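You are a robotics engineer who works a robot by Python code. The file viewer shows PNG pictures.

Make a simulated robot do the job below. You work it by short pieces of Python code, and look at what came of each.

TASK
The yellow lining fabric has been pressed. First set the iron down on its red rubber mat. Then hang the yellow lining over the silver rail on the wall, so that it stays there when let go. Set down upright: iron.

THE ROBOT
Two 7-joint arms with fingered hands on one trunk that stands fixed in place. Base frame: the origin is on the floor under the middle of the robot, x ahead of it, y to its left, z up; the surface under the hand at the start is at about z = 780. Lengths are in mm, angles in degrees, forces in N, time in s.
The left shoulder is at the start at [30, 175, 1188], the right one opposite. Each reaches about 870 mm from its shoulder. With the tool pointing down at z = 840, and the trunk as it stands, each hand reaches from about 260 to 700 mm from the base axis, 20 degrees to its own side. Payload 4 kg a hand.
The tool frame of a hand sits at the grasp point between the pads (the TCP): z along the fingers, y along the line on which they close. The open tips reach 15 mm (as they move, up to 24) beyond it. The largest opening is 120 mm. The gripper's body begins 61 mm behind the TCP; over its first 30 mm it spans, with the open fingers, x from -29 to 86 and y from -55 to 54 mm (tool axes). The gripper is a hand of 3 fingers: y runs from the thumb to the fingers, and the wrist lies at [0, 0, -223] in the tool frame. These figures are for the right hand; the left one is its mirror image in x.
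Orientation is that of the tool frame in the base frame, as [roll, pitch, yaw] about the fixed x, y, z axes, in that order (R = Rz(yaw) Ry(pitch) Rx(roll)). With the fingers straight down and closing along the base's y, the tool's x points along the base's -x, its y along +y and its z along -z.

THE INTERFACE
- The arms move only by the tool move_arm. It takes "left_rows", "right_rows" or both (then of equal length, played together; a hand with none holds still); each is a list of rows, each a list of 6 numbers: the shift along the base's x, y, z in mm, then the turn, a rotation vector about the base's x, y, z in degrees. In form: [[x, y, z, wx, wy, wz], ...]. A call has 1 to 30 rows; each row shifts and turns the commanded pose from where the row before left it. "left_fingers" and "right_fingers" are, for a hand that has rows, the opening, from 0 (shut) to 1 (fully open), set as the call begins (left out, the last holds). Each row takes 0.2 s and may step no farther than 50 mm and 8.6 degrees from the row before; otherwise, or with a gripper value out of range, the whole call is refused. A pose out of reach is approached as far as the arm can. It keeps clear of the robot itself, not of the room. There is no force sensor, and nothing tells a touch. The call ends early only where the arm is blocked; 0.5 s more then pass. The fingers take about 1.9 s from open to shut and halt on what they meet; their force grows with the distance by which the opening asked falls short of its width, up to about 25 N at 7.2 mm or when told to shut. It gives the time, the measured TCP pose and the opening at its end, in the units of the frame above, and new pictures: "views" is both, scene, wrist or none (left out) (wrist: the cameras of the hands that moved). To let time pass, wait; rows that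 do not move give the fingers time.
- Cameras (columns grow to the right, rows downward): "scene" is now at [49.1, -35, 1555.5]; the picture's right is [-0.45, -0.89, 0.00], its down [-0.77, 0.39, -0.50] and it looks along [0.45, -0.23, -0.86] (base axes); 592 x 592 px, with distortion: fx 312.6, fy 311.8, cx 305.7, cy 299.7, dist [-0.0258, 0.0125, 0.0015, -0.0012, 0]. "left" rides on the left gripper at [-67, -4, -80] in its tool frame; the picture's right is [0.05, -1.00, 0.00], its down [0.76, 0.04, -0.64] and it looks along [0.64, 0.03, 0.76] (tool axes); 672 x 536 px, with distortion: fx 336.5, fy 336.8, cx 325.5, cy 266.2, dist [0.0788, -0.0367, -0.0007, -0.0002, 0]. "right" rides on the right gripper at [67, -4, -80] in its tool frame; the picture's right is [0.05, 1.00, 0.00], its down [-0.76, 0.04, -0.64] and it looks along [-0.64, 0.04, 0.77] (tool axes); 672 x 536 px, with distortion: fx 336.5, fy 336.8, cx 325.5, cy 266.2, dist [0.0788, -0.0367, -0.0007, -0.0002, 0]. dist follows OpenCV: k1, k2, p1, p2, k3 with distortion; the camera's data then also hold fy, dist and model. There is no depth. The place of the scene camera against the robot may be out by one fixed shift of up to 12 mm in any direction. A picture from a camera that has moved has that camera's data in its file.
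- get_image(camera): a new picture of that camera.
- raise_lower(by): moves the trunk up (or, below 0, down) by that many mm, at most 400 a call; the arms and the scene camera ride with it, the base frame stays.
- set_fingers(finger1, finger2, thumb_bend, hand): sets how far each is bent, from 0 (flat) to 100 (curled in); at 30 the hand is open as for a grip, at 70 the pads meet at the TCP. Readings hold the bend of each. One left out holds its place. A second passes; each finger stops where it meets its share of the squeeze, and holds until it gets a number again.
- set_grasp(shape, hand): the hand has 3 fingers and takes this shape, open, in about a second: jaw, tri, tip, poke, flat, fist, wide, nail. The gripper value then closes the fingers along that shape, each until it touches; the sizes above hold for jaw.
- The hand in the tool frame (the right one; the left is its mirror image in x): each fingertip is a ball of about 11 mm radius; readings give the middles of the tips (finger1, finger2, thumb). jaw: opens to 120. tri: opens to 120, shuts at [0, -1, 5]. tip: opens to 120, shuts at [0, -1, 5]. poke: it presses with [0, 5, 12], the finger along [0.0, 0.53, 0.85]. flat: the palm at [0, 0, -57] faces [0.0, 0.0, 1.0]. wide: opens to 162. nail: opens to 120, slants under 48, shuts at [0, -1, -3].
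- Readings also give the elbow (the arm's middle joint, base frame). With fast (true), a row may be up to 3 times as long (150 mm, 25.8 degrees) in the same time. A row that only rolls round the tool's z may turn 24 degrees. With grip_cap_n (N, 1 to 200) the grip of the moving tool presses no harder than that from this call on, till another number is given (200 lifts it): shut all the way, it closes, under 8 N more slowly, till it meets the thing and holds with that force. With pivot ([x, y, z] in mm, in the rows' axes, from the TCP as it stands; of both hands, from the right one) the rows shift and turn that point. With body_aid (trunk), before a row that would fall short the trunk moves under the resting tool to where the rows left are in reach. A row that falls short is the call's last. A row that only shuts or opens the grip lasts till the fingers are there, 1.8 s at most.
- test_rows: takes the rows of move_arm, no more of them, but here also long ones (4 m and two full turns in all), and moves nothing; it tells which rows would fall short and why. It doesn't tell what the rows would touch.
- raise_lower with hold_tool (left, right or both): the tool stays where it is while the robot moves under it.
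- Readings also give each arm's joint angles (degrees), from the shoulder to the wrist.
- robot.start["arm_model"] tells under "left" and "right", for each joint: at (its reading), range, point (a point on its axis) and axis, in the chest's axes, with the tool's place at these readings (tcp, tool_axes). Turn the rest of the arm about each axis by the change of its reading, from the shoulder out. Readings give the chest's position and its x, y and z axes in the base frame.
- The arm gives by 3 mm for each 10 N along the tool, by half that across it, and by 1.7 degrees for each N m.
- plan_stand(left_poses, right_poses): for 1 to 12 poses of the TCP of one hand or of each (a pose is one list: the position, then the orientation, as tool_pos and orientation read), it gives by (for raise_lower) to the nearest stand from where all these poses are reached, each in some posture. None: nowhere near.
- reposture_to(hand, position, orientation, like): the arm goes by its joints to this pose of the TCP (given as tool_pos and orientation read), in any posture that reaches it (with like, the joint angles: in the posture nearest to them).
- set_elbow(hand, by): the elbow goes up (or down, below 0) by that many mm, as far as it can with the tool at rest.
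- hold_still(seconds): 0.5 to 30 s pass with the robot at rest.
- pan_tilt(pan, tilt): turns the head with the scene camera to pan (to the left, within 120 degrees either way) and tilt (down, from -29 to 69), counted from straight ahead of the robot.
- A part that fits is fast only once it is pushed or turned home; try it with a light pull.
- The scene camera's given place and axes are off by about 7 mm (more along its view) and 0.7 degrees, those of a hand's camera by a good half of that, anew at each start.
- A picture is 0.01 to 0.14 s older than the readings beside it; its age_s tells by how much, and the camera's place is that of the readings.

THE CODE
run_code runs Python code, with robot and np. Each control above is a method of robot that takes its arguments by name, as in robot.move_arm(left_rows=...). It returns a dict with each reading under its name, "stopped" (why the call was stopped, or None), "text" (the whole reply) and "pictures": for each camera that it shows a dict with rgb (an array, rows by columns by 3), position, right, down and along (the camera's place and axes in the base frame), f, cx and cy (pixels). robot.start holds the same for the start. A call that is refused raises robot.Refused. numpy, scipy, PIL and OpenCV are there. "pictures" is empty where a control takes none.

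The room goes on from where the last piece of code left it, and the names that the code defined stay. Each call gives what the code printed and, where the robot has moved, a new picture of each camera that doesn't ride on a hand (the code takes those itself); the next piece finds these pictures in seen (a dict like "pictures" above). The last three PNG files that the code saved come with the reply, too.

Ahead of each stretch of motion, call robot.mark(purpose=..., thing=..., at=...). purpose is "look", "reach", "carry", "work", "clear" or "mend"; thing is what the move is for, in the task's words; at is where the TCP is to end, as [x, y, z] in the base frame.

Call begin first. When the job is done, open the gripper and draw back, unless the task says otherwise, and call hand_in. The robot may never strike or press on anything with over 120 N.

Request:
begin()

```text
The code runs in /workdir/runs/start0.
time: 0.0
left_tool_pos: [446.3, -38.9, 1341.4]
left_orientation: [179.9, 0.1, -180.0]
left_width: 120.0
left_shape: jaw
left_bend: [30.0, 30.0, 30.0]
left_fingertips: [[-14.2, 70.4, 4.7], [15.8, 71.0, 5.0], [0.0, -72.1, 3.4]]
left_joint angles: [-43.1, 35.7, -9.3, 55.6, -11.1, 100.5, 124.1]
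left_elbow: [196.1, 123.8, 1476.1]
right_tool_pos: [356.6, -367.6, 1390.9]
right_orientation: [-180.0, 0.0, 179.9]
right_width: 120.2
right_shape: jaw
right_bend: [30.0, 30.0, 30.0]
right_fingertips: [[15.1, 69.4, 4.7], [-14.5, 69.7, 4.5], [-0.4, -71.7, 3.5]]
right_joint angles: [13.7, 2.3, 8.2, 68.6, -21.1, 106.0, -102.0]
right_elbow: [79.9, -292.2, 1496.7]
trunk travel left (down, up): [-250.0, 290.0]
chest position: [-0.3, -1.2, 1187.8]
chest axes: [[1.0, 0.0, -0.0003], [0.0, 1.0, 0.0], [0.0003, 0.0, 1.0]]
head pan, tilt: [-27.0, 59.8]
at 0 s; pictures: scene
```

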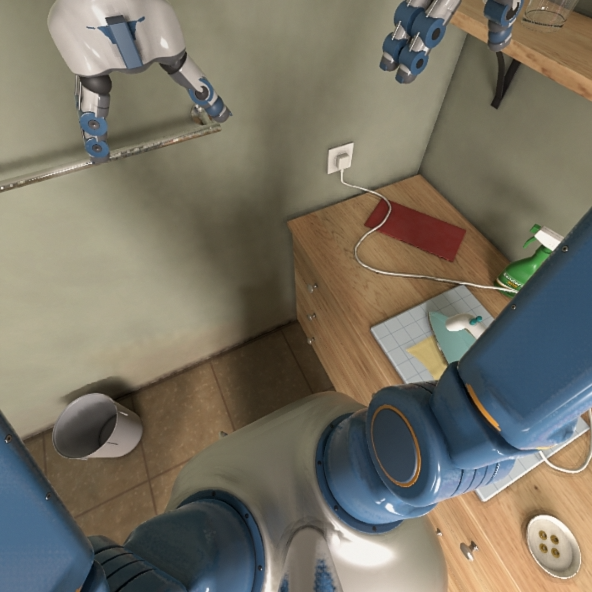

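```python
import numpy as np, cv2, json
from PIL import Image
print(robot.start.keys())
print(robot.start['arm_model'])
P={}
for c in ['scene','left','right']:
    r=robot.get_image(camera=c)
    p=r['pictures'][c]
    P[c]=p
    print(c,{k:v for k,v in p.items() if k!='rgb'})
    im=Image.fromarray(p['rgb']); im=im.resize((im.width*2,im.height*2),Image.LANCZOS); im.save(f'{c}0.png')
```

```text
dict_keys(['stopped', 'text', 'time', 'left_tool_pos', 'left_orientation', 'left_width', 'left_shape', 'left_bend', 'left_fingertips', 'left_joint angles', 'left_elbow', 'right_tool_pos', 'right_orientation', 'right_width', 'right_shape', 'right_bend', 'right_fingertips', 'right_joint angles', 'right_elbow', 'trunk travel left (down, up)', 'chest position', 'chest axes', 'head pan, tilt', 'pictures', 'arm_model'])
{'left': {'at': [-43.13, 35.66, -9.32, 55.64, -11.1, 100.49, 124.06], 'range': [[-129.0, 129.0], [-84.0, 118.0], [-147.0, 147.0], [2.0, 147.0], [-164.0, 164.0], [-115.0, 115.0], [-172.0, 172.0]], 'point': [[29.7, 120.2, -150.1], [29.6, 175.0, 0.2], [72.1, 165.5, 90.1], [196.2, 121.5, 285.6], [274.7, 76.8, 338.4], [444.9, -38.1, 376.8], [445.0, -38.2, 306.8]], 'axis': [[-0.0003, 0.3429, 0.9394], [0.6837, 0.6856, -0.2501], [-0.4252, 0.0957, -0.9001], [0.5787, 0.7934, -0.189], [-0.8145, 0.5503, -0.1838], [0.5598, 0.8286, 0.0003], [-0.0016, 0.0007, 1.0]], 'slides': [False, False, False, False, False, False, False], 'tcp': [445.2, -38.3, 154.2], 'tool_axes': [[-1.0, -0.0003, -0.0016], [-0.0003, 1.0, -0.0007], [0.0016, -0.0007, -1.0]]}, 'right': {'at': [13.74, 2.32, 8.23, 68.56, -21.13, 106.03, -101.99], 'range': [[-129.0, 129.0], [-84.0, 118.0], [-147.0, 147.0], [2.0, 147.0], [-164.0, 164.0], [-115.0, 115.0], [-172.0, 172.0]], 'point': [[29.7, -120.1, -150.1], [29.6, -175.0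, 0.2], [33.5, -210.1, 93.6], [78.4, -294.7, 309.0], [159.0, -325.1, 368.4], [355.4, -366.9, 426.2], [355.4, -366.8, 356.2]], 'axis': [[0.0003, 0.3429, -0.9394], [0.2375, 0.9125, 0.3331], [0.039, -0.3516, 0.9353], [0.0961, 0.933, 0.3467], [0.94, -0.1997, 0.2766], [0.2077, 0.9782, 0.0003], [0.0005, 0.0002, -1.0]], 'slides': [False, False, False, False, False, False, False], 'tcp': [355.5, -366.8, 203.6], 'tool_axes': [[-1.0, 0.0, -0.0005], [0.0, 1.0, 0.0002], [0.0005, 0.0002, -1.0]]}}
scene {'position': array([  49.1,  -35. , 1555.5]), 'right': array([-4.542e-01, -8.909e-01,  1.000e-04]), 'down': array([-0.7701,  0.3926, -0.5027]), 'along': array([ 0.4478, -0.2284, -0.8644]), 'f': 312.6, 'cx': 305.7, 'cy': 299.7, 'fy': 311.8, 'dist': array([-0.0258,  0.0125,  0.0015, -0.0012,  0.    ]), 'model': 'radial', 'age_s': 0.037}
left {'position': array([ 513.1,  -41.3, 1420.7]), 'right': array([-0.0534, -0.9985,  0.001 ]), 'down': array([-0.7655,  0.0415,  0.642 ]), 'along': array([-0.6412,  0.0335, -0.7666]), 'f': 336.5, 'cx': 325.5, 'cy': 266.2, 'fy': 336.8, 'dist': array([ 0.0788, -0.0367, -0.0007, -0.0002,  0.    ]), 'model': 'radial', 'age_s': 0.041}
right {'position': array([ 288.2, -369.5, 1470.7]), 'right': array([-0.053 ,  0.9986,  0.0011]), 'down': array([0.7645, 0.0398, 0.6433]), 'along': array([ 0.6423,  0.035 , -0.7656]), 'f': 336.5, 'cx': 325.5, 'cy': 266.2, 'fy': 336.8, 'dist': array([ 0.0788, -0.0367, -0.0007, -0.0002,  0.    ]), 'model': 'radial', 'age_s': 0.034}
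at 0 s; pictures: scene0.png, left0.png, right0.png
```

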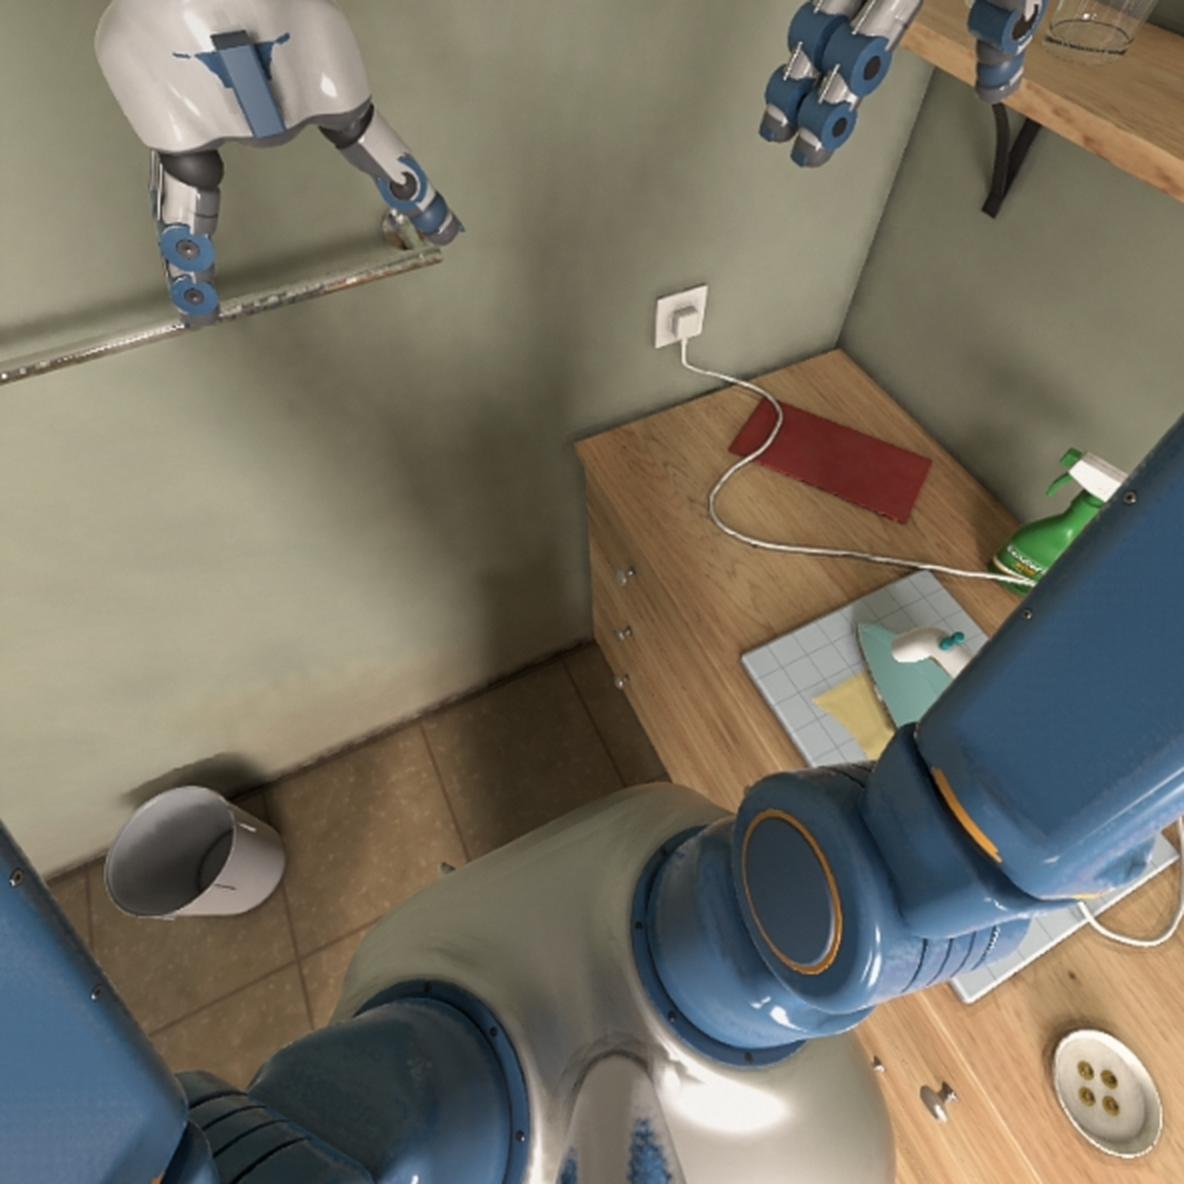

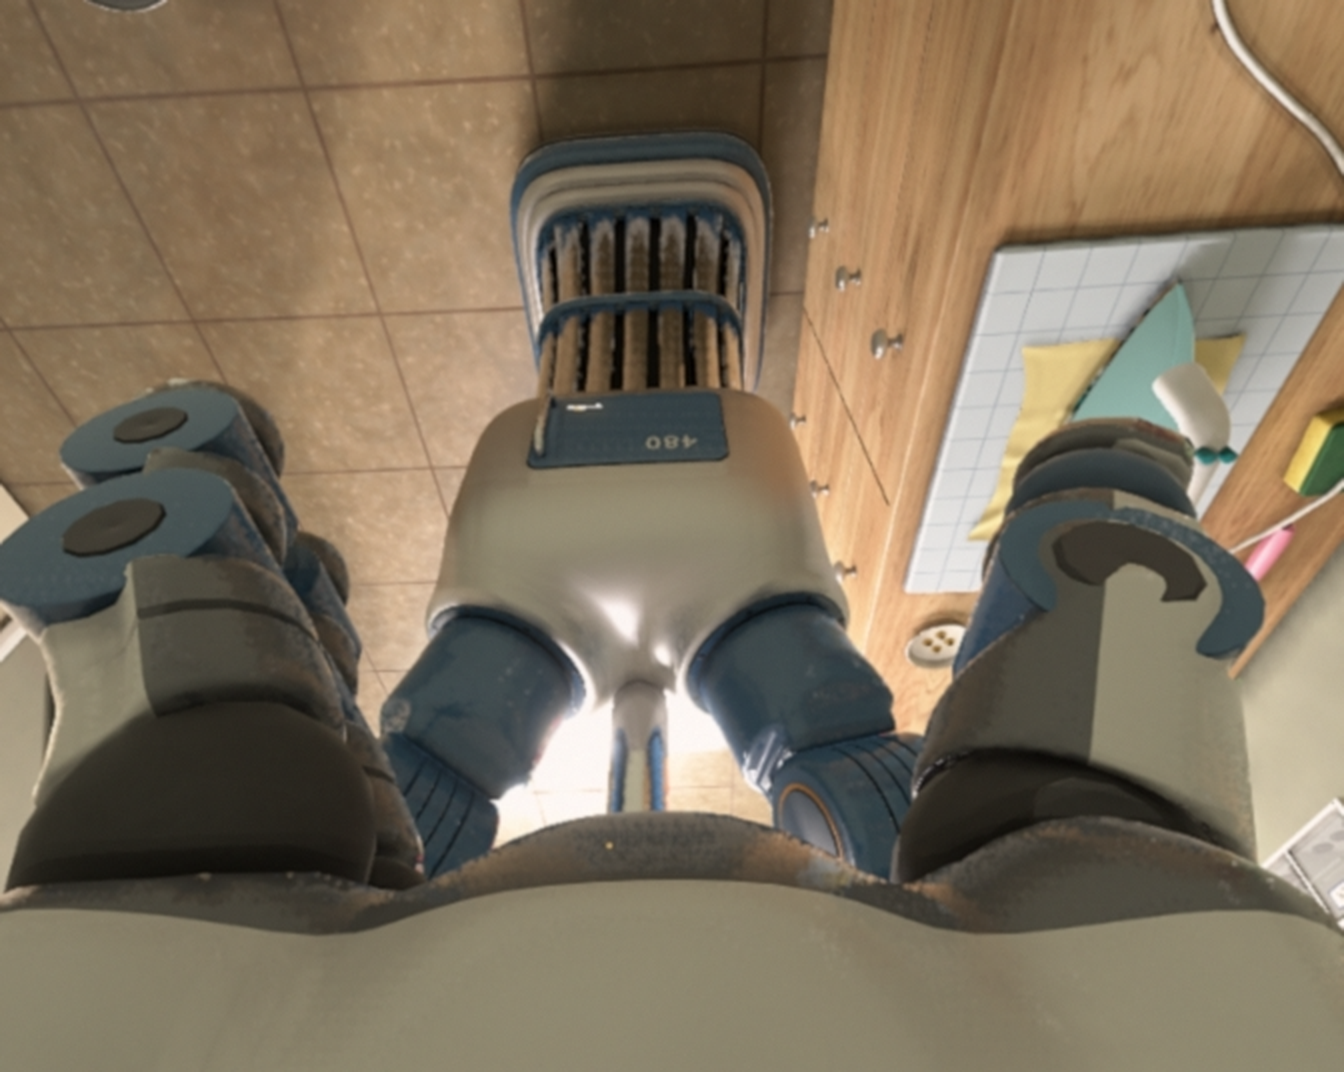

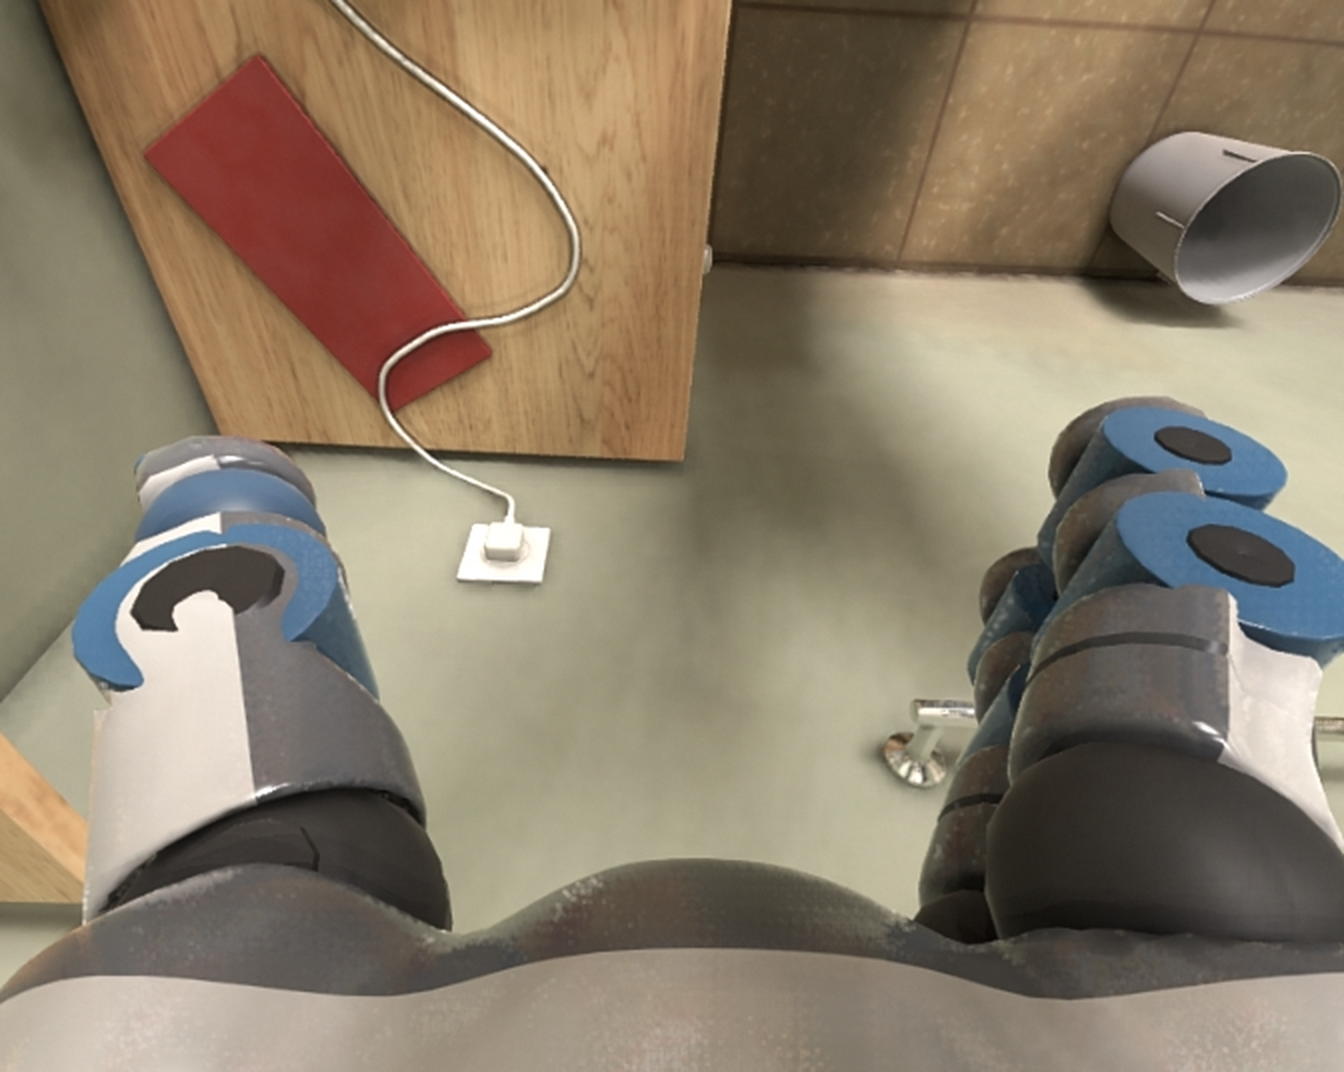

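```python
from scipy.spatial.transform import Rotation as Rot
def Kd(p):
    return np.array([[p['f'],0,p['cx']],[0,p['fy'],p['cy']],[0,0,1.]]),np.array(p['dist'],float)
def Rc(p):
    M=np.array([p['right'],p['down'],p['along']],float)
    u,s,vt=np.linalg.svd(M); return u@vt
def ray(p,uv):
    K,d=Kd(p)
    n=cv2.undistortPointsIter(np.array([[uv]],float),K,d,None,None,(3,100,1e-9))[0,0]
    v=Rc(p).T@np.array([n[0],n[1],1]); return np.array(p['position'],float),v/np.linalg.norm(v)
def onz(p,uv,z):
    o,v=ray(p,uv); return o+v*(z-o[2])/v[2]
def onax(p,uv,ax,val):
    o,v=ray(p,uv); return o+v*(val-o[ax])/v[ax]
def proj(p,X):
    K,d=Kd(p); X=np.atleast_2d(np.array(X,float))
    Xc=(X-p['position'])@Rc(p).T
    return cv2.projectPoints(Xc,np.zeros(3),np.zeros(3),K,d)[0][:,0,:]
def tri(*obs):
    A=np.zeros((3,3));b=np.zeros(3);rs=[]
    for p,uv in obs:
        o,v=ray(p,uv);M=np.eye(3)-np.outer(v,v);A+=M;b+=M@o;rs.append((o,M))
    X=np.linalg.solve(A,b)
    return np.round(X,1),[round(float(np.linalg.norm(M@(X-o))),1) for o,M in rs]
def crop(p,box,s,name,grid=20):
    x0,y0,x1,y1=box
    im=cv2.resize(p['rgb'][y0:y1,x0:x1],None,fx=s,fy=s,interpolation=cv2.INTER_CUBIC).copy()
    if grid:
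        for x in range((x0//grid+1)*grid,x1,grid):
            X=int((x-x0+.5)*s); cv2.line(im,(X,0),(X,10),(255,0,255),1); cv2.putText(im,str(x),(X-12,22),0,0.4,(255,0,255),1)
        for y in range((y0//grid+1)*grid,y1,grid):
            Y=int((y-y0+.5)*s); cv2.line(im,(0,Y),(10,Y),(255,0,255),1); cv2.putText(im,str(y),(12,Y+4),0,0.4,(255,0,255),1)
    Image.fromarray(im).save(name)
S,L,R=P['scene'],P['left'],P['right']
h=lambda x,y:(x/2-.25,y/2-.25)
print('mat1',tri((S,h(932,461)),(R,h(144,155))))
print('mat2',tri((S,h(906,521)),(R,h(259,54))))
print('mat3',tri((S,h(728,450)),(R,h(492,353))))
print('mat4',tri((S,h(766,398)),(R,h(392,411))))
print('corner',tri((S,h(576,441)),(R,h(684,461))))
print('rail end',tri((S,h(441,255)),(R,h(913,711))))
print('rail mount',tri((S,h(400,228)),(R,h(914,760))))
print('plug',tri((S,h(688,322)),(R,h(504,543))))
print('board c',tri((S,h(742,656)),(L,h(997,249))))
print('iron tip',tri((S,h(859,624)),(L,h(1180,282))))
print('cloth c',tri((S,h(813,699)),(L,h(1023,347))))
print('board c2',tri((S,h(967,1002)),(L,h(907,590))))
print('knob',tri((S,h(952,640)),(L,h(1214,455))))
crop(S,(350,200,592,420),5,'a.png');crop(L,(440,90,672,350),5,'b.png')
```

```text
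mat1 (array([ 439.2, -796.4,  812.4]), [10.6, 10.6])
mat2 (array([ 361.7, -674.8,  817.2]), [9.8, 9.8])
mat3 (array([ 597.7, -517.6,  820.3]), [5.2, 5.2])
mat4 (array([ 658.9, -625.7,  836.7]), [7.8, 7.8])
corner (array([ 716.9, -309.6,  826. ]), [2.5, 2.5])
rail end (array([ 684. , -163.5, 1184.5]), [1.4, 1.4])
rail mount (array([ 751.9, -141.5, 1182.4]), [3.4, 3.4])
plug (array([ 699.7, -484.7,  997.3]), [4.1, 4.1])
board c (array([ 290.9, -351.8,  775.8]), [7.3, 7.3])
iron tip (array([ 253.6, -519. ,  787.7]), [7.4, 7.4])
cloth c (array([ 194.9, -401.5,  778.2]), [6.2, 6.2])
board c2 (array([-161.7, -357.6,  758.7]), [1.9, 1.9])
knob (array([ 152.9, -515.6,  920.5]), [7.5, 7.5])
at 0 s; pictures: a.png, b.png
```

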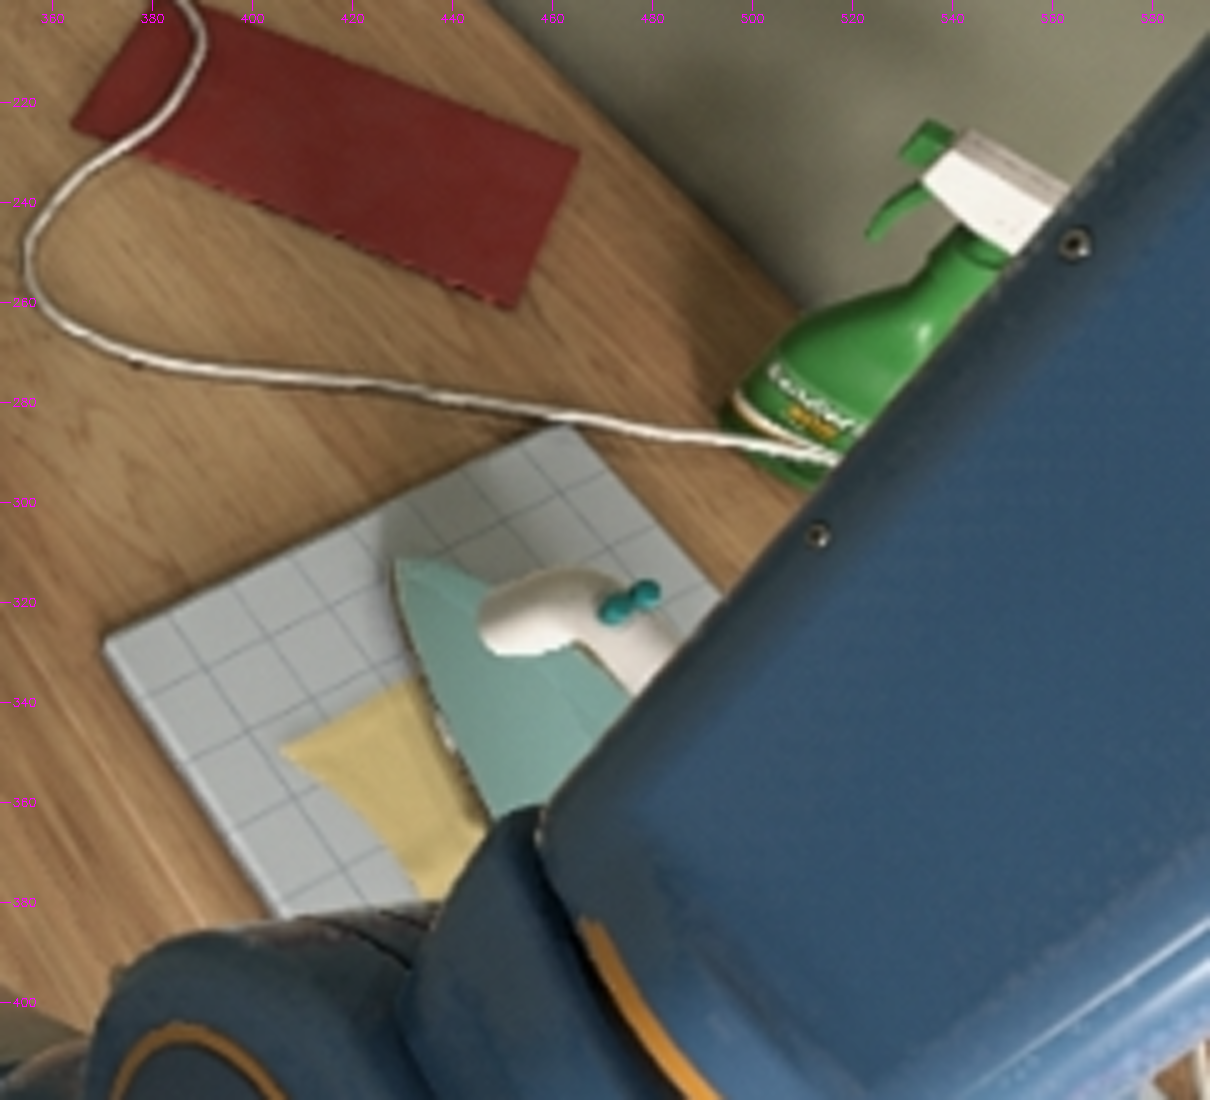

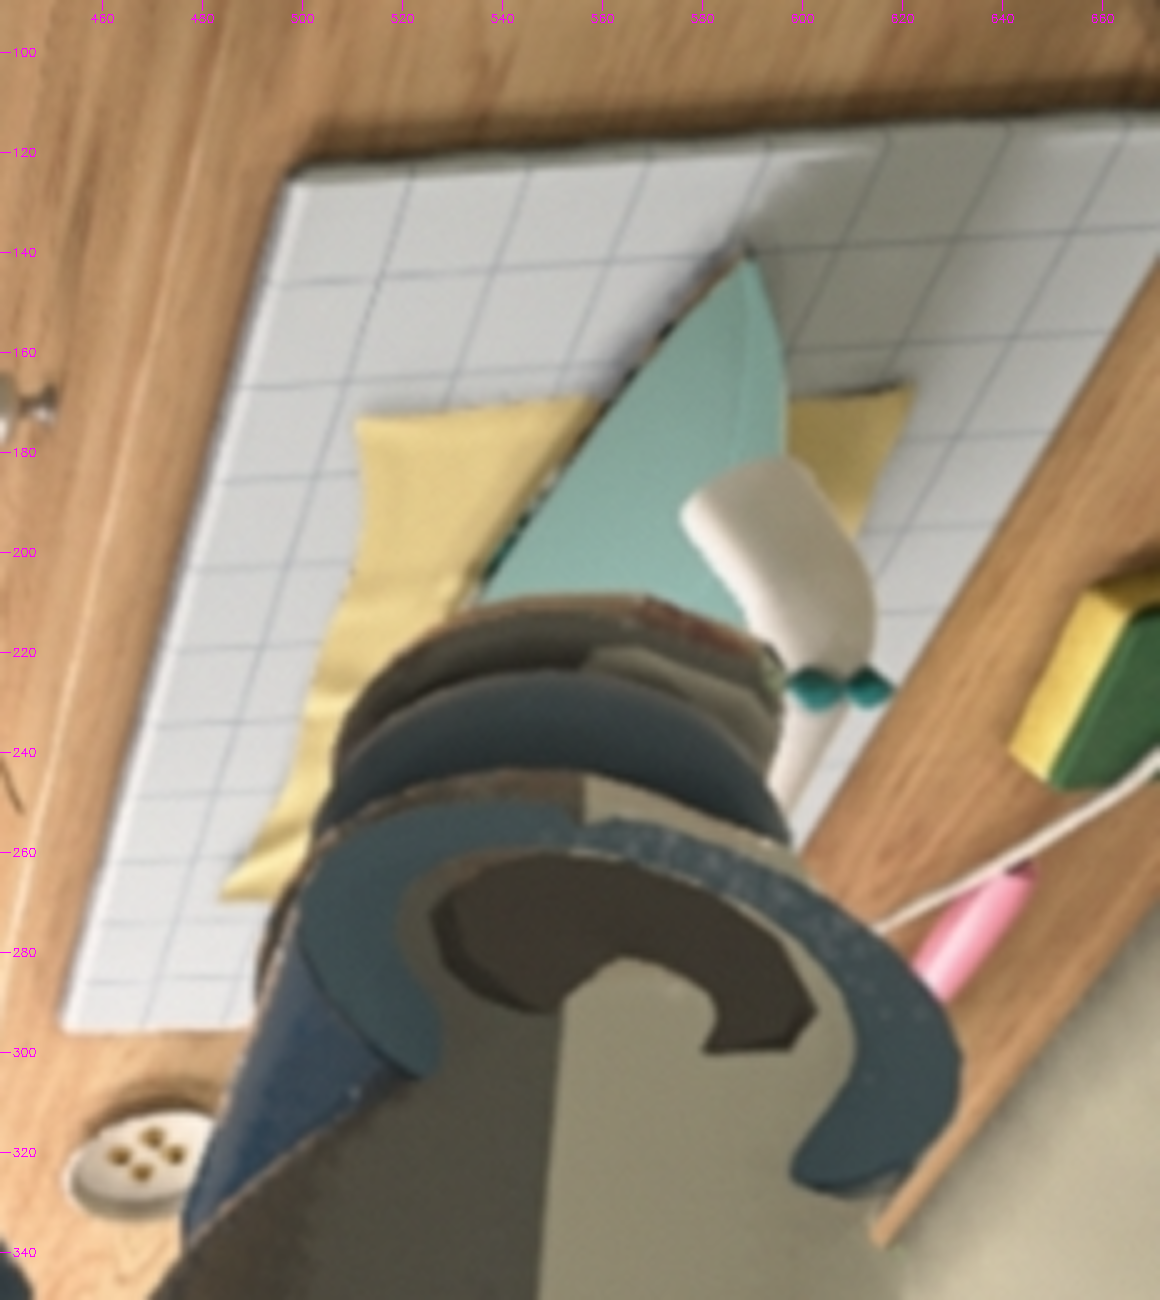

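```python
st=robot.start
def T(pos,ori): return np.array(pos,float),Rot.from_euler('xyz',ori,degrees=True).as_matrix()
im=cv2.resize(S['rgb'],None,fx=4,fy=4,interpolation=cv2.INTER_CUBIC).copy()
for hnd in ['left','right']:
    t,Rm=T(st[hnd+'_tool_pos'],st[hnd+'_orientation'])
    for f in st[hnd+'_fingertips']:
        X=t+Rm@np.array(f); uv=proj(S,X)[0]; d=np.linalg.norm(X-S['position'])
        cv2.circle(im,(int((uv[0]+.5)*4),int((uv[1]+.5)*4)),int(11/d*312*4),(255,0,0),1)
        print(hnd,X.round(1),uv.round(1))
Image.fromarray(im[300:800,200:1100]).save('a.png')
Image.fromarray(im[0:700,1400:2368]).save('b.png')
crop(S,(270,120,500,300),6,'c.png')
```

```text
left [ 460.5   31.5 1336.8] [ 93.1 144.5]
left [ 430.5   32.1 1336.5] [ 96.6 159.4]
left [ 446.3 -111.  1337.9] [214.5 117.6]
right [ 341.6 -298.2 1386.2] [398.2  78.2]
right [ 371.2 -297.9 1386.4] [382.7  66.5]
right [ 356.9 -439.3 1387.4] [485.6  46.2]
at 0 s; pictures: a.png, b.png, c.png
```

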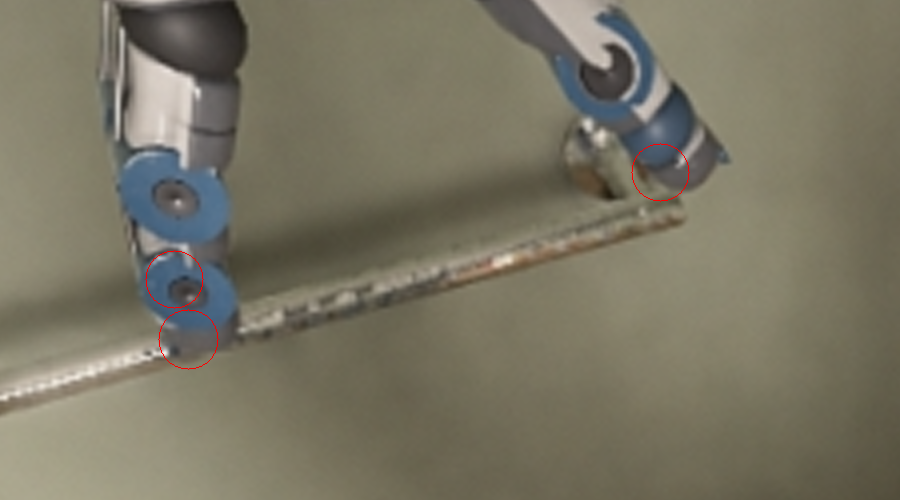

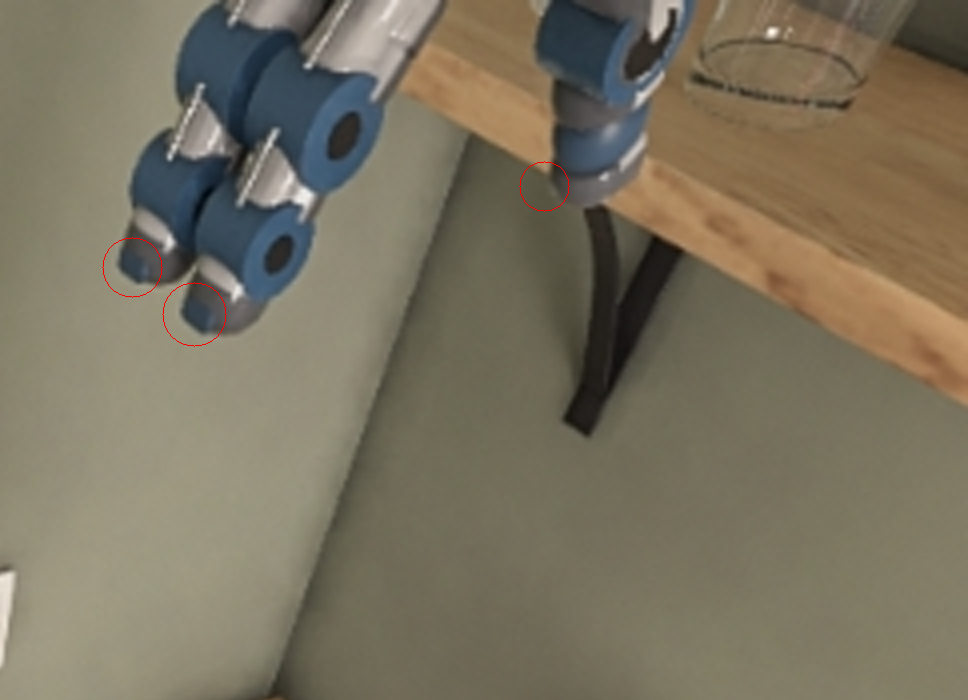

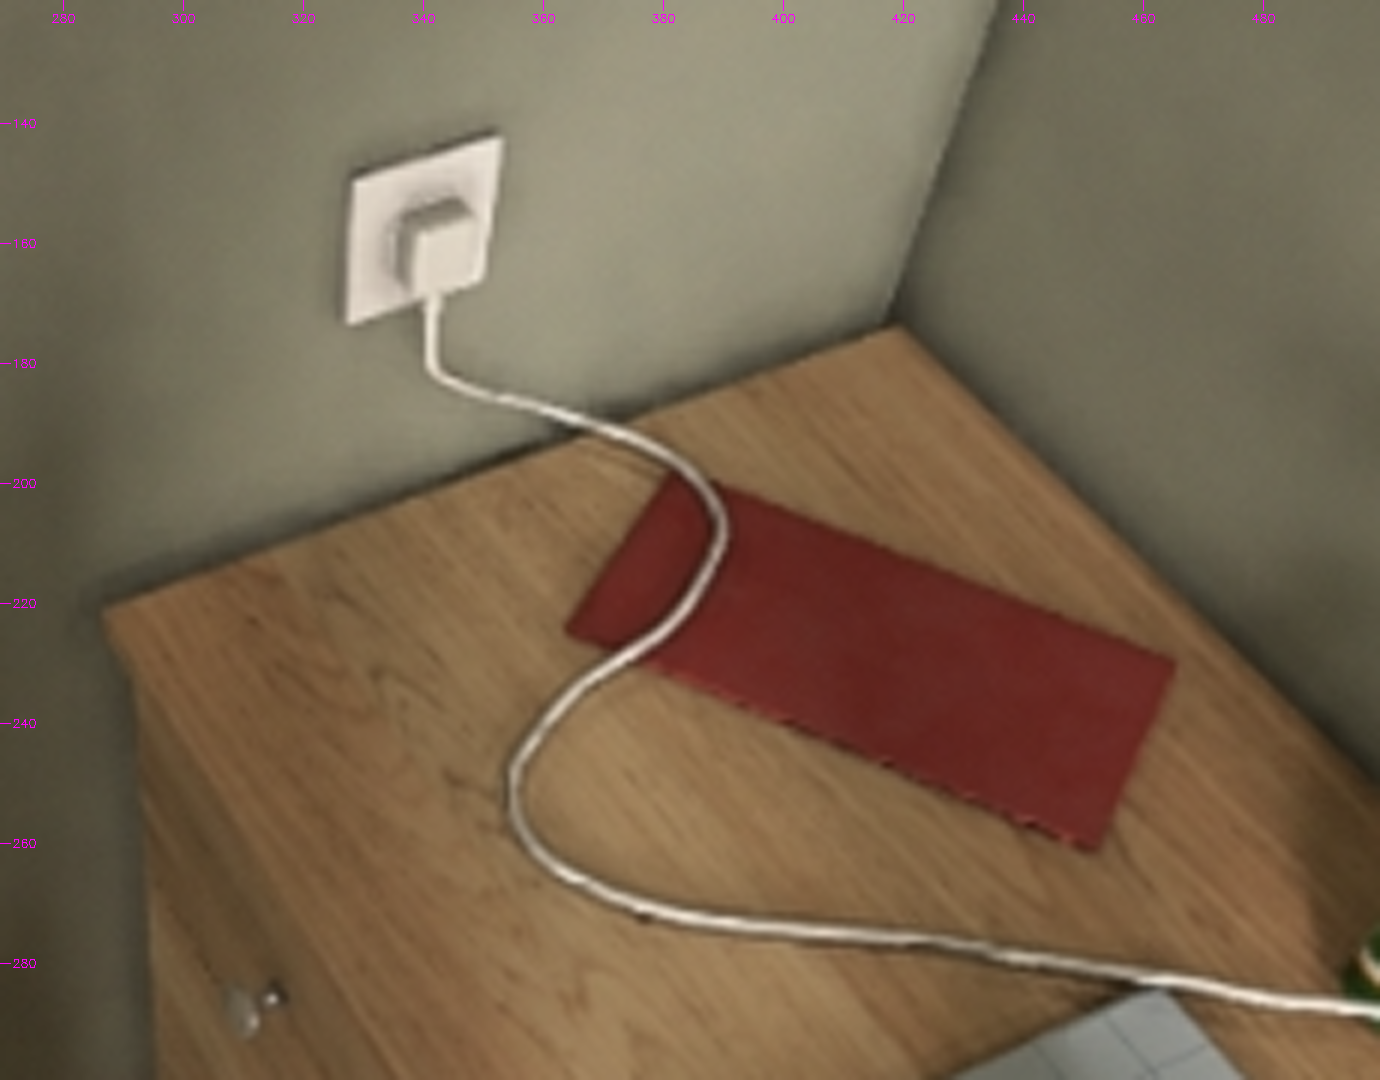

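```python
from scipy.optimize import least_squares
def corr(p,c):
    # c: 3 shift (camera axes), 3 rot (camera axes, deg)
    M=Rc(p); q=dict(p)
    q['position']=np.array(p['position'],float)+M.T@c[:3]
    M2=(M.T@Rot.from_rotvec(np.radians(c[3:6])).as_matrix()).T
    q['right'],q['down'],q['along']=M2; return q
c6=lambda x,y:(270+x/6-.5,120+y/6-.5)
IM={'S0':('scene',S),'L0':('left',L),'R0':('right',R)}
PTS={ # name:(plane, obs)
'mat1':('mat',{'S0':c6(1177,661),'R0':h(144,155)}),
'mat2':('mat',{'S0':c6(1098,851),'R0':h(259,54)}),
'mat3':('mat',{'S0':c6(565,629),'R0':h(492,353)}),
'corner':('top',{'S0':c6(102,614),'R0':h(684,461)}),
'railend':(None,{'S0':h(441,255),'R0':h(913,711)}),
'sock1':(None,{'S0':c6(352,180),'R0':h(542,583)}),
'sock2':(None,{'S0':c6(504,136),'R0':h(457,578)}),
'sock3':(None,{'S0':c6(346,326),'R0':h(550,528)}),
'boardc':('board',{'S0':(350+104/5-.5,200+641/5-.5),'L0':(440+290/5-.5,90+182/5-.5)}),
'boardc2':('board',{'S0':h(967,1002),'L0':(440+62/5-.5,90+1029/5-.5)}),
'clothc':('board',{'S0':(350+279/5-.5,200+749/5-.5),'L0':(440+356/5-.5,90+421/5-.5)}),
'irontip':(None,{'S0':(350+397/5-.5,200+560/5-.5),'L0':(440+749/5-.5,90+258/5-.5)}),
'btn1':(None,{'S0':(350+615/5-.5,200+608/5-.5),'L0':(440+815/5-.5,90+689/5-.5)}),
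'btn2':(None,{'S0':(350+646/5-.5,200+594/5-.5),'L0':(440+869/5-.5,90+687/5-.5)}),
'dish':(None,{'S0':h(1099,1088),'L0':(440+147/5-.5,90+1155/5-.5)}),
}
KNOWN=[('S0',[430.5,32.1,1336.5],(99.5,155.7)),('S0',[446.3,-111,1337.9],(222,114.5)),('S0',[341.6,-298.2,1386.2],(405.7,75.3)),('S0',[371.2,-297.9,1386.4],(388.7,63.3)),('S0',[356.9,-439.3,1387.4],(497.5,43.3))]
def BA(verbose=True,topprior=(780,8)):
    names=list(PTS)
    X0=[]
    for n in names:
        ob=[(IM[k][1],uv) for k,uv in PTS[n][1].items()]
        X0.append(tri(*ob)[0] if len(ob)>1 else onz(ob[0][0],ob[0][1],785))
    x0=np.r_[np.zeros(18),780,4,10,np.ravel(X0)]
    ci={'scene':0,'left':6,'right':12}
    def res(x):
        C={k:corr(p,x[ci[c]:ci[c]+6]) for k,(c,p) in IM.items()}
        r=[x[0:3]/8,x[3:6]/.6,x[6:9]/3,x[9:12]/.35,x[12:15]/3,x[15:18]/.35,[(x[18]-topprior[0])/topprior[1],(x[19]-4)/2,(x[20]-10)/5]]
        zz={'top':x[18],'mat':x[18]+x[19],'board':x[18]+x[20]}
        for i,n in enumerate(names):
            X=x[21+3*i:24+3*i]
            for k,uv in PTS[n][1].items(): r.append((proj(C[k],X)[0]-uv)/.7)
            if PTS[n][0]: r.append([(X[2]-zz[PTS[n][0]])/1.])
        for k,X,uv in KNOWN: r.append((proj(C[k],X)[0]-uv)/2.)
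        return np.concatenate(r)
    s=least_squares(res,x0,loss='soft_l1',f_scale=1.5); x=s.x
    CC={c:x[i:i+6] for c,i in ci.items()}
    out={n:x[21+3*i:24+3*i] for i,n in enumerate(names)}
    if verbose:
        print('cost',s.cost,{k:v.round(2) for k,v in CC.items()},'z',x[18:21].round(1))
        for n in names:
            print(n,out[n].round(1),[ (k,(proj(corr(IM[k][1],CC[IM[k][0]]),out[n])[0]-uv).round(1).tolist()) for k,uv in PTS[n][1].items()])
    return CC,out,x[18:21]
CC,W,Z=BA()
```

```text
cost 10.56605886409574 {'scene': array([ 0.33, -1.89,  4.73, -0.3 , -0.76, -0.55]), 'left': array([-0.04,  0.62, -5.47, -0.3 ,  0.14,  0.16]), 'right': array([-0.11,  1.74, -3.43, -0.03, -0.05, -0.17])} z [781.2   4.2  11.6]
mat1 [ 455.6 -811.7  785.5] [('S0', [-0.2, 0.2]), ('R0', [-0.1, 0.0])]
mat2 [ 374.  -687.5  785.4] [('S0', [-0.7, -0.1]), ('R0', [-0.2, -0.1])]
mat3 [ 622.1 -525.4  785.4] [('S0', [0.3, 0.2]), ('R0', [0.1, 0.2])]
corner [ 751.6 -304.5  781.1] [('S0', [0.2, -0.4]), ('R0', [0.3, -0.1])]
railend [ 699.9 -154.8 1174.1] [('S0', [0.1, 0.1]), ('R0', [0.0, 0.1])]
sock1 [ 761.  -453.1  994.9] [('S0', [-0.0, -0.0]), ('R0', [-0.0, -0.0])]
sock2 [ 757.4 -535.2  996. ] [('S0', [-0.0, -0.0]), ('R0', [-0.0, -0.0])]
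sock3 [ 760.3 -454.9  910.9] [('S0', [0.1, 0.1]), ('R0', [0.0, 0.1])]
boardc [ 291.8 -340.6  792.9] [('S0', [-0.1, 0.4]), ('L0', [0.1, -0.1])]
boardc2 [-143.9 -343.   792.4] [('S0', [-0.0, -0.5]), ('L0', [-0.2, 1.4])]
clothc [ 199.2 -390.6  793.1] [('S0', [0.7, 0.2]), ('L0', [-0.3, -0.6])]
irontip [ 258.3 -502.2  807.9] [('S0', [-0.1, 0.1]), ('L0', [0.1, 0.0])]
btn1 [ 160.7 -493.5  935.9] [('S0', [-0.2, 0.2]), ('L0', [0.2, 0.1])]
btn2 [ 160.1 -511.2  935.5] [('S0', [-0.1, 0.1]), ('L0', [0.1, 0.0])]
dish [-261.8 -417.   776.2] [('S0', [0.1, -0.1]), ('L0', [-0.1, -0.0])]
at 0 s; pictures: none, as the robot has not moved
```

```python
Sc,Lc,Rcam=corr(S,CC['scene']),corr(L,CC['left']),corr(R,CC['right'])
def ortho(p,z,xr,yr,s=1.0,grid=50):
    # image: right = +x, up = +y
    xs=np.arange(xr[0],xr[1],1/s); ys=np.arange(yr[1],yr[0],-1/s)
    Xg,Yg=np.meshgrid(xs,ys); Xw=np.c_[Xg.ravel(),Yg.ravel(),np.full(Xg.size,z)]
    Xc=(Xw-p['position'])@Rc(p).T
    K,d=Kd(p); x=Xc[:,0]/Xc[:,2]; y=Xc[:,1]/Xc[:,2]; r2=x*x+y*y
    k=1+d[0]*r2+d[1]*r2*r2
    u=K[0,0]*(x*k+2*d[2]*x*y+d[3]*(r2+2*x*x))+K[0,2]; v=K[1,1]*(y*k+d[2]*(r2+2*y*y)+2*d[3]*x*y)+K[1,2]
    bad=(Xc[:,2]<=0)|(r2>2.2); u[bad]=-10; v[bad]=-10
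    im=cv2.remap(p['rgb'],u.reshape(Xg.shape).astype('f4'),v.reshape(Xg.shape).astype('f4'),cv2.INTER_CUBIC).copy()
    if grid:
        ov=im.copy()
        for gx in range(int(np.ceil(xr[0]/grid))*grid,xr[1],grid):
            X=int((gx-xr[0])*s); cv2.line(ov,(X,0),(X,im.shape[0]),(0,255,255),1); cv2.putText(im,str(gx),(X+2,12),0,0.4,(255,0,255),1);cv2.putText(ov,str(gx),(X+2,12),0,0.4,(255,0,255),1)
        for gy in range(int(np.ceil(yr[0]/grid))*grid,yr[1],grid):
            Y=int((yr[1]-gy)*s); cv2.line(ov,(0,Y),(im.shape[1],Y),(0,255,255),1); cv2.putText(im,str(gy),(2,Y-2),0,0.4,(255,0,255),1);cv2.putText(ov,str(gy),(2,Y-2),0,0.4,(255,0,255),1)
        im=cv2.addWeighted(im,.75,ov,.25,0)
    return im
ims=[ortho(p,z,(-400,800),(-950,-280),1.0) for p,z in [(Sc,785),(Lc,788),(Rcam,785)]]
for n,i in zip('abc',ims): Image.fromarray(i).save(n+'.png')
# shelf front edge: assume along x
for uv in [h(901,42),h(1184,198)]: print('S',ray(Sc,uv))
for uv in [h(0,733),h(85,820),h(0,790),h(0,902),h(83,902)]: print('R',ray(Rcam,uv))
print(onz(Sc,c6(900,325),781))
```

```text
S (array([  52.52663671,  -37.11600334, 1552.3634832 ]), array([ 0.6628684 , -0.69024981, -0.29010462]))
S (array([  52.52663671,  -37.11600334, 1552.3634832 ]), array([ 0.36216483, -0.859914  , -0.35970064]))
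R (array([ 287.33516392, -369.66277878, 1474.44799777]), array([ 0.65398194, -0.6320269 , -0.41575188]))
R (array([ 287.33516392, -369.66277878, 1474.44799777]), array([ 0.74107355, -0.56022812, -0.37007357]))
R (array([ 287.33516392, -369.66277878, 1474.44799777]), array([ 0.68920015, -0.62101994, -0.37327925]))
R (array([ 287.33516392, -369.66277878, 1474.44799777]), array([ 0.74921222, -0.5953225 , -0.29029671]))
R (array([ 287.33516392, -369.66277878, 1474.44799777]), array([ 0.78333534, -0.54143708, -0.30533855]))
[ 752.90420964 -849.87678351  781.        ]
at 0 s; pictures: a.png, b.png, c.png
```

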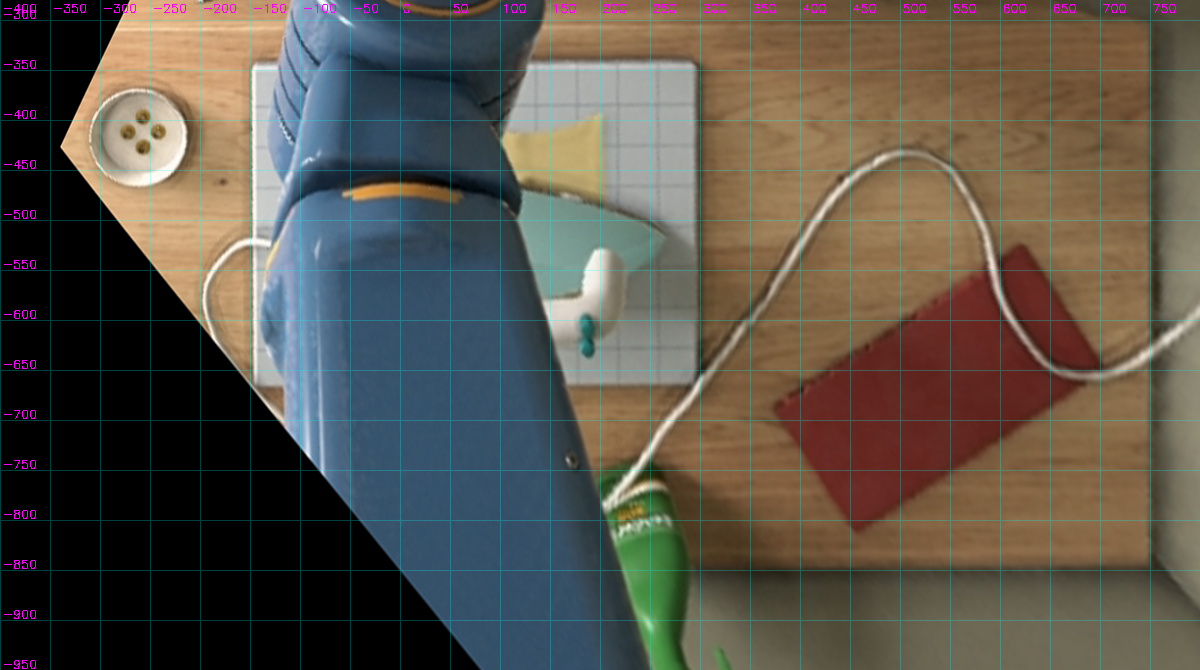

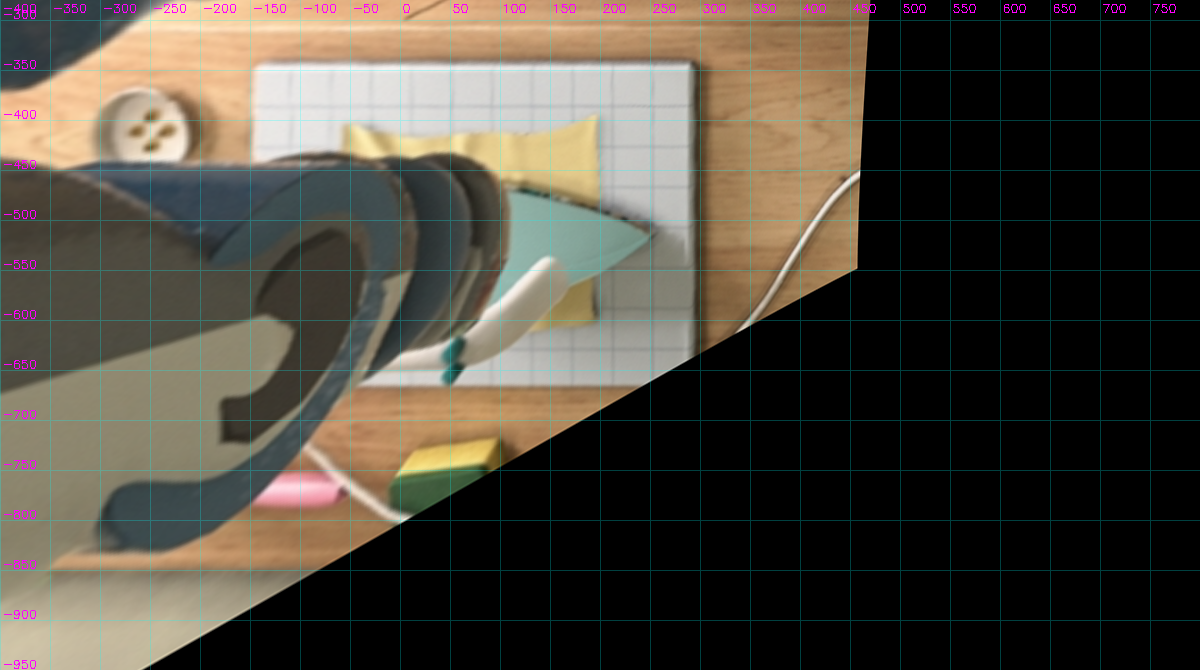

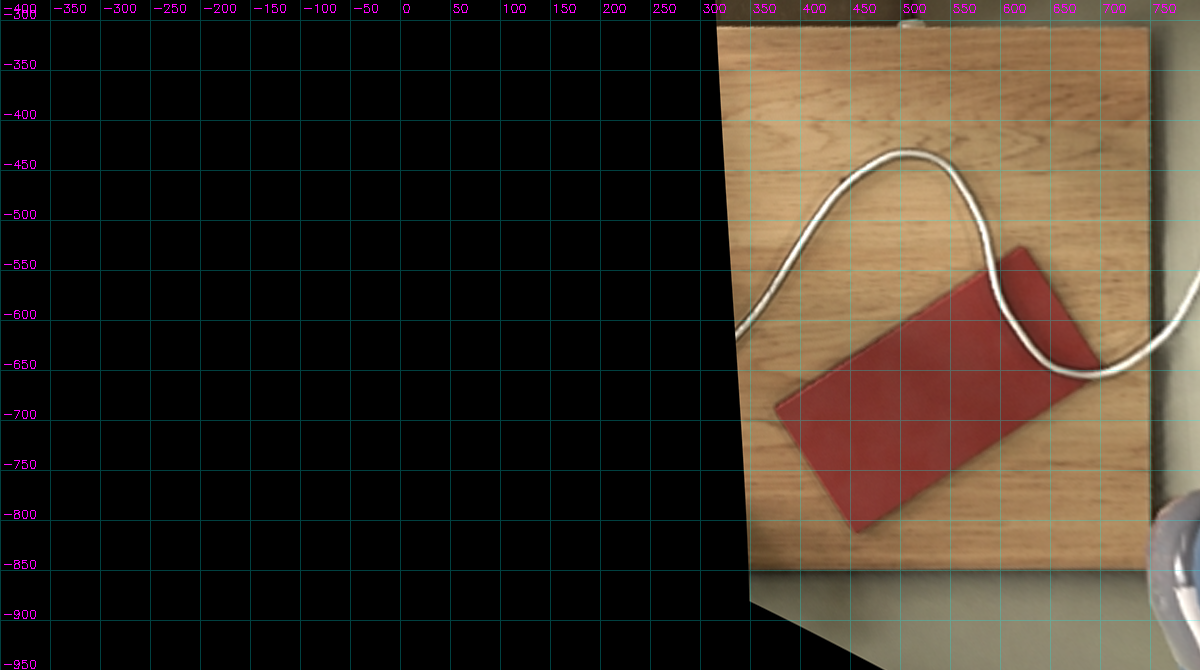

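```python
R0=np.diag([-1.,1,-1])
def rv(ax,a): return Rot.from_rotvec(np.radians(a)*np.array(ax,float)/np.linalg.norm(ax)).as_matrix()
Rx=lambda a:rv([1,0,0],a); Ry=lambda a:rv([0,1,0],a); Rz=lambda a:rv([0,0,1],a)
def eul(M): return Rot.from_matrix(M).as_euler('xyz',degrees=True).round(2).tolist()
CMD={hd:T(st[hd+'_tool_pos'],st[hd+'_orientation']) for hd in ['left','right']}
LAST=st
def legs(start,wps):
    rows=[];p,M=start
    for q,N in wps:
        rows.append(np.r_[np.array(q)-p,Rot.from_matrix(N@M.T).as_rotvec(degrees=True)].tolist());p,M=np.array(q,float),N
    return rows
from scipy.interpolate import PchipInterpolator
from scipy.spatial.transform import RotationSpline, Slerp
def path(start,wps,step=40,astep=7,ease=True,n=None):
    ps=np.array([start[0]]+[w[0] for w in wps],float); Rs=Rot.from_matrix([start[1]]+[w[1] for w in wps])
    d=[max(np.linalg.norm(ps[i+1]-ps[i])/step,np.degrees((Rs[i+1]*Rs[i].inv()).magnitude())/astep,1e-3) for i in range(len(wps))]
    s=np.r_[0,np.cumsum(d)]; f=PchipInterpolator(s,ps); g=Slerp(s,Rs)
    N=n or max(1,int(np.ceil(s[-1]))+(2 if ease and s[-1]>1.5 else 0))
    while True:
        w=np.ones(N)
        if ease and N>=5: w[0]=w[-1]=.35; w[1]=w[-2]=.75
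        elif ease and N>=3: w[0]=w[-1]=.6
        u=np.r_[0,np.cumsum(w)]/w.sum()*s[-1]; u[-1]=s[-1]; u=np.clip(u,0,s[-1])
        Q=f(u); G=g(u)
        rows=np.array([np.r_[Q[i+1]-Q[i],(G[i+1]*G[i].inv()).as_rotvec(degrees=True)] for i in range(N)])
        if np.linalg.norm(rows[:,:3],axis=1).max()<49.5 and np.linalg.norm(rows[:,3:],axis=1).max()<8.5: return rows.tolist()
        N+=1
def show(r,hands=('right',)):
    print('t',r.get('time'),'stopped',r.get('stopped'))
    for hd in hands:
        print(hd,r[hd+'_tool_pos'],r[hd+'_orientation'],'w',r[hd+'_width'],'bend',r[hd+'_bend'],'\n  tips',r[hd+'_fingertips'],'\n  q',r[hd+'_joint angles'],'elbow',r[hd+'_elbow'],'chest',r['chest position'])
def go(hd,wps,step=40,astep=7,ease=True,n=None,fingers=None,**kw):
    global LAST
    rows=path(CMD[hd],wps,step,astep,ease,n)
    for i in range(0,len(rows),30):
        a={hd+'_rows':rows[i:i+30]}
        if fingers is not None and i==0: a[hd+'_fingers']=fingers
        r=robot.move_arm(**a,**kw); LAST=r
        if r['stopped']: break
    if r['stopped']: print(r['text']); CMD[hd]=T(r[hd+'_tool_pos'],r[hd+'_orientation'])
    else: CMD[hd]=(np.array(wps[-1][0],float),wps[-1][1])
    print(len(rows),'rows'); show(r,(hd,)); return r
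def snap(c,name=None,s=2):
    r=robot.get_image(camera=c); p=r['pictures'][c]
    if name:
        IM[name]=(c,p); im=Image.fromarray(p['rgb']); im.resize((int(im.width*s),int(im.height*s)),Image.LANCZOS).save(name+'.png')
    return corr(p,CC[c])
for th in [10,15,20,25]:
    G=Rx(-th)@R0
    w=[([70,-470,1080],G),([105,-502,900],G),([105,-502,980],G),([505,-690,960],Rz(33)@G),([505,-690,893],Rz(33)@G)]
    print(th,robot.test_rows(right_rows=legs(CMD['right'],w))['text'])
```

```text
10 right hand would fall short: row 4, 5 (row 4: the arm is stretched; short by 21.0 mm and 1.0 degrees; no clear posture reaches the last pose from here; it does with the tool turned by [-25.0, -16.0, 0.0] degrees about the base axes; with body_aid the robot looks for a place from which the rows are in reach)
right fingertips at the last pose, as now bent (base frame): [[455.0, -640.0, 877.0], [480.0, -624.0, 877.0], [543.0, -749.0, 903.0]]
15 right hand would fall short: row 5 (row 5: the arm is stretched; short by 23.0 mm and 0.0 degrees; the last pose is in reach with the trunk moved by -50.0 mm; with body_aid the robot looks for a place from which the rows are in reach)
right fingertips at the last pose, as now bent (base frame): [[456.0, -642.0, 871.0], [481.0, -625.0, 871.0], [543.0, -748.0, 909.0]]
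20 right hand would fall short: row 1, 2 (row 1: joint 4 at its end (1 is at the shoulder); short by 22.0 mm and 1.0 degrees; another posture of the arm reaches the last pose; with body_aid the robot looks for a place from which the rows are in reach)
right fingertips at the last pose, as now bent (base frame): [[457.0, -644.0, 865.0], [482.0, -627.0, 865.0], [542.0, -747.0, 916.0]]
25 right hand would fall short: row 1, 2, 3 (row 1: joint 4 at its end (1 is at the shoulder); short by 53.0 mm and 3.0 degrees; another posture of the arm reaches the last pose; with body_aid the robot looks for a place from which the rows are in reach)
right fingertips at the last pose, as now bent (base frame): [[458.0, -646.0, 860.0], [483.0, -630.0, 860.0], [541.0, -745.0, 921.0]]
at 0 s; pictures: scene
```

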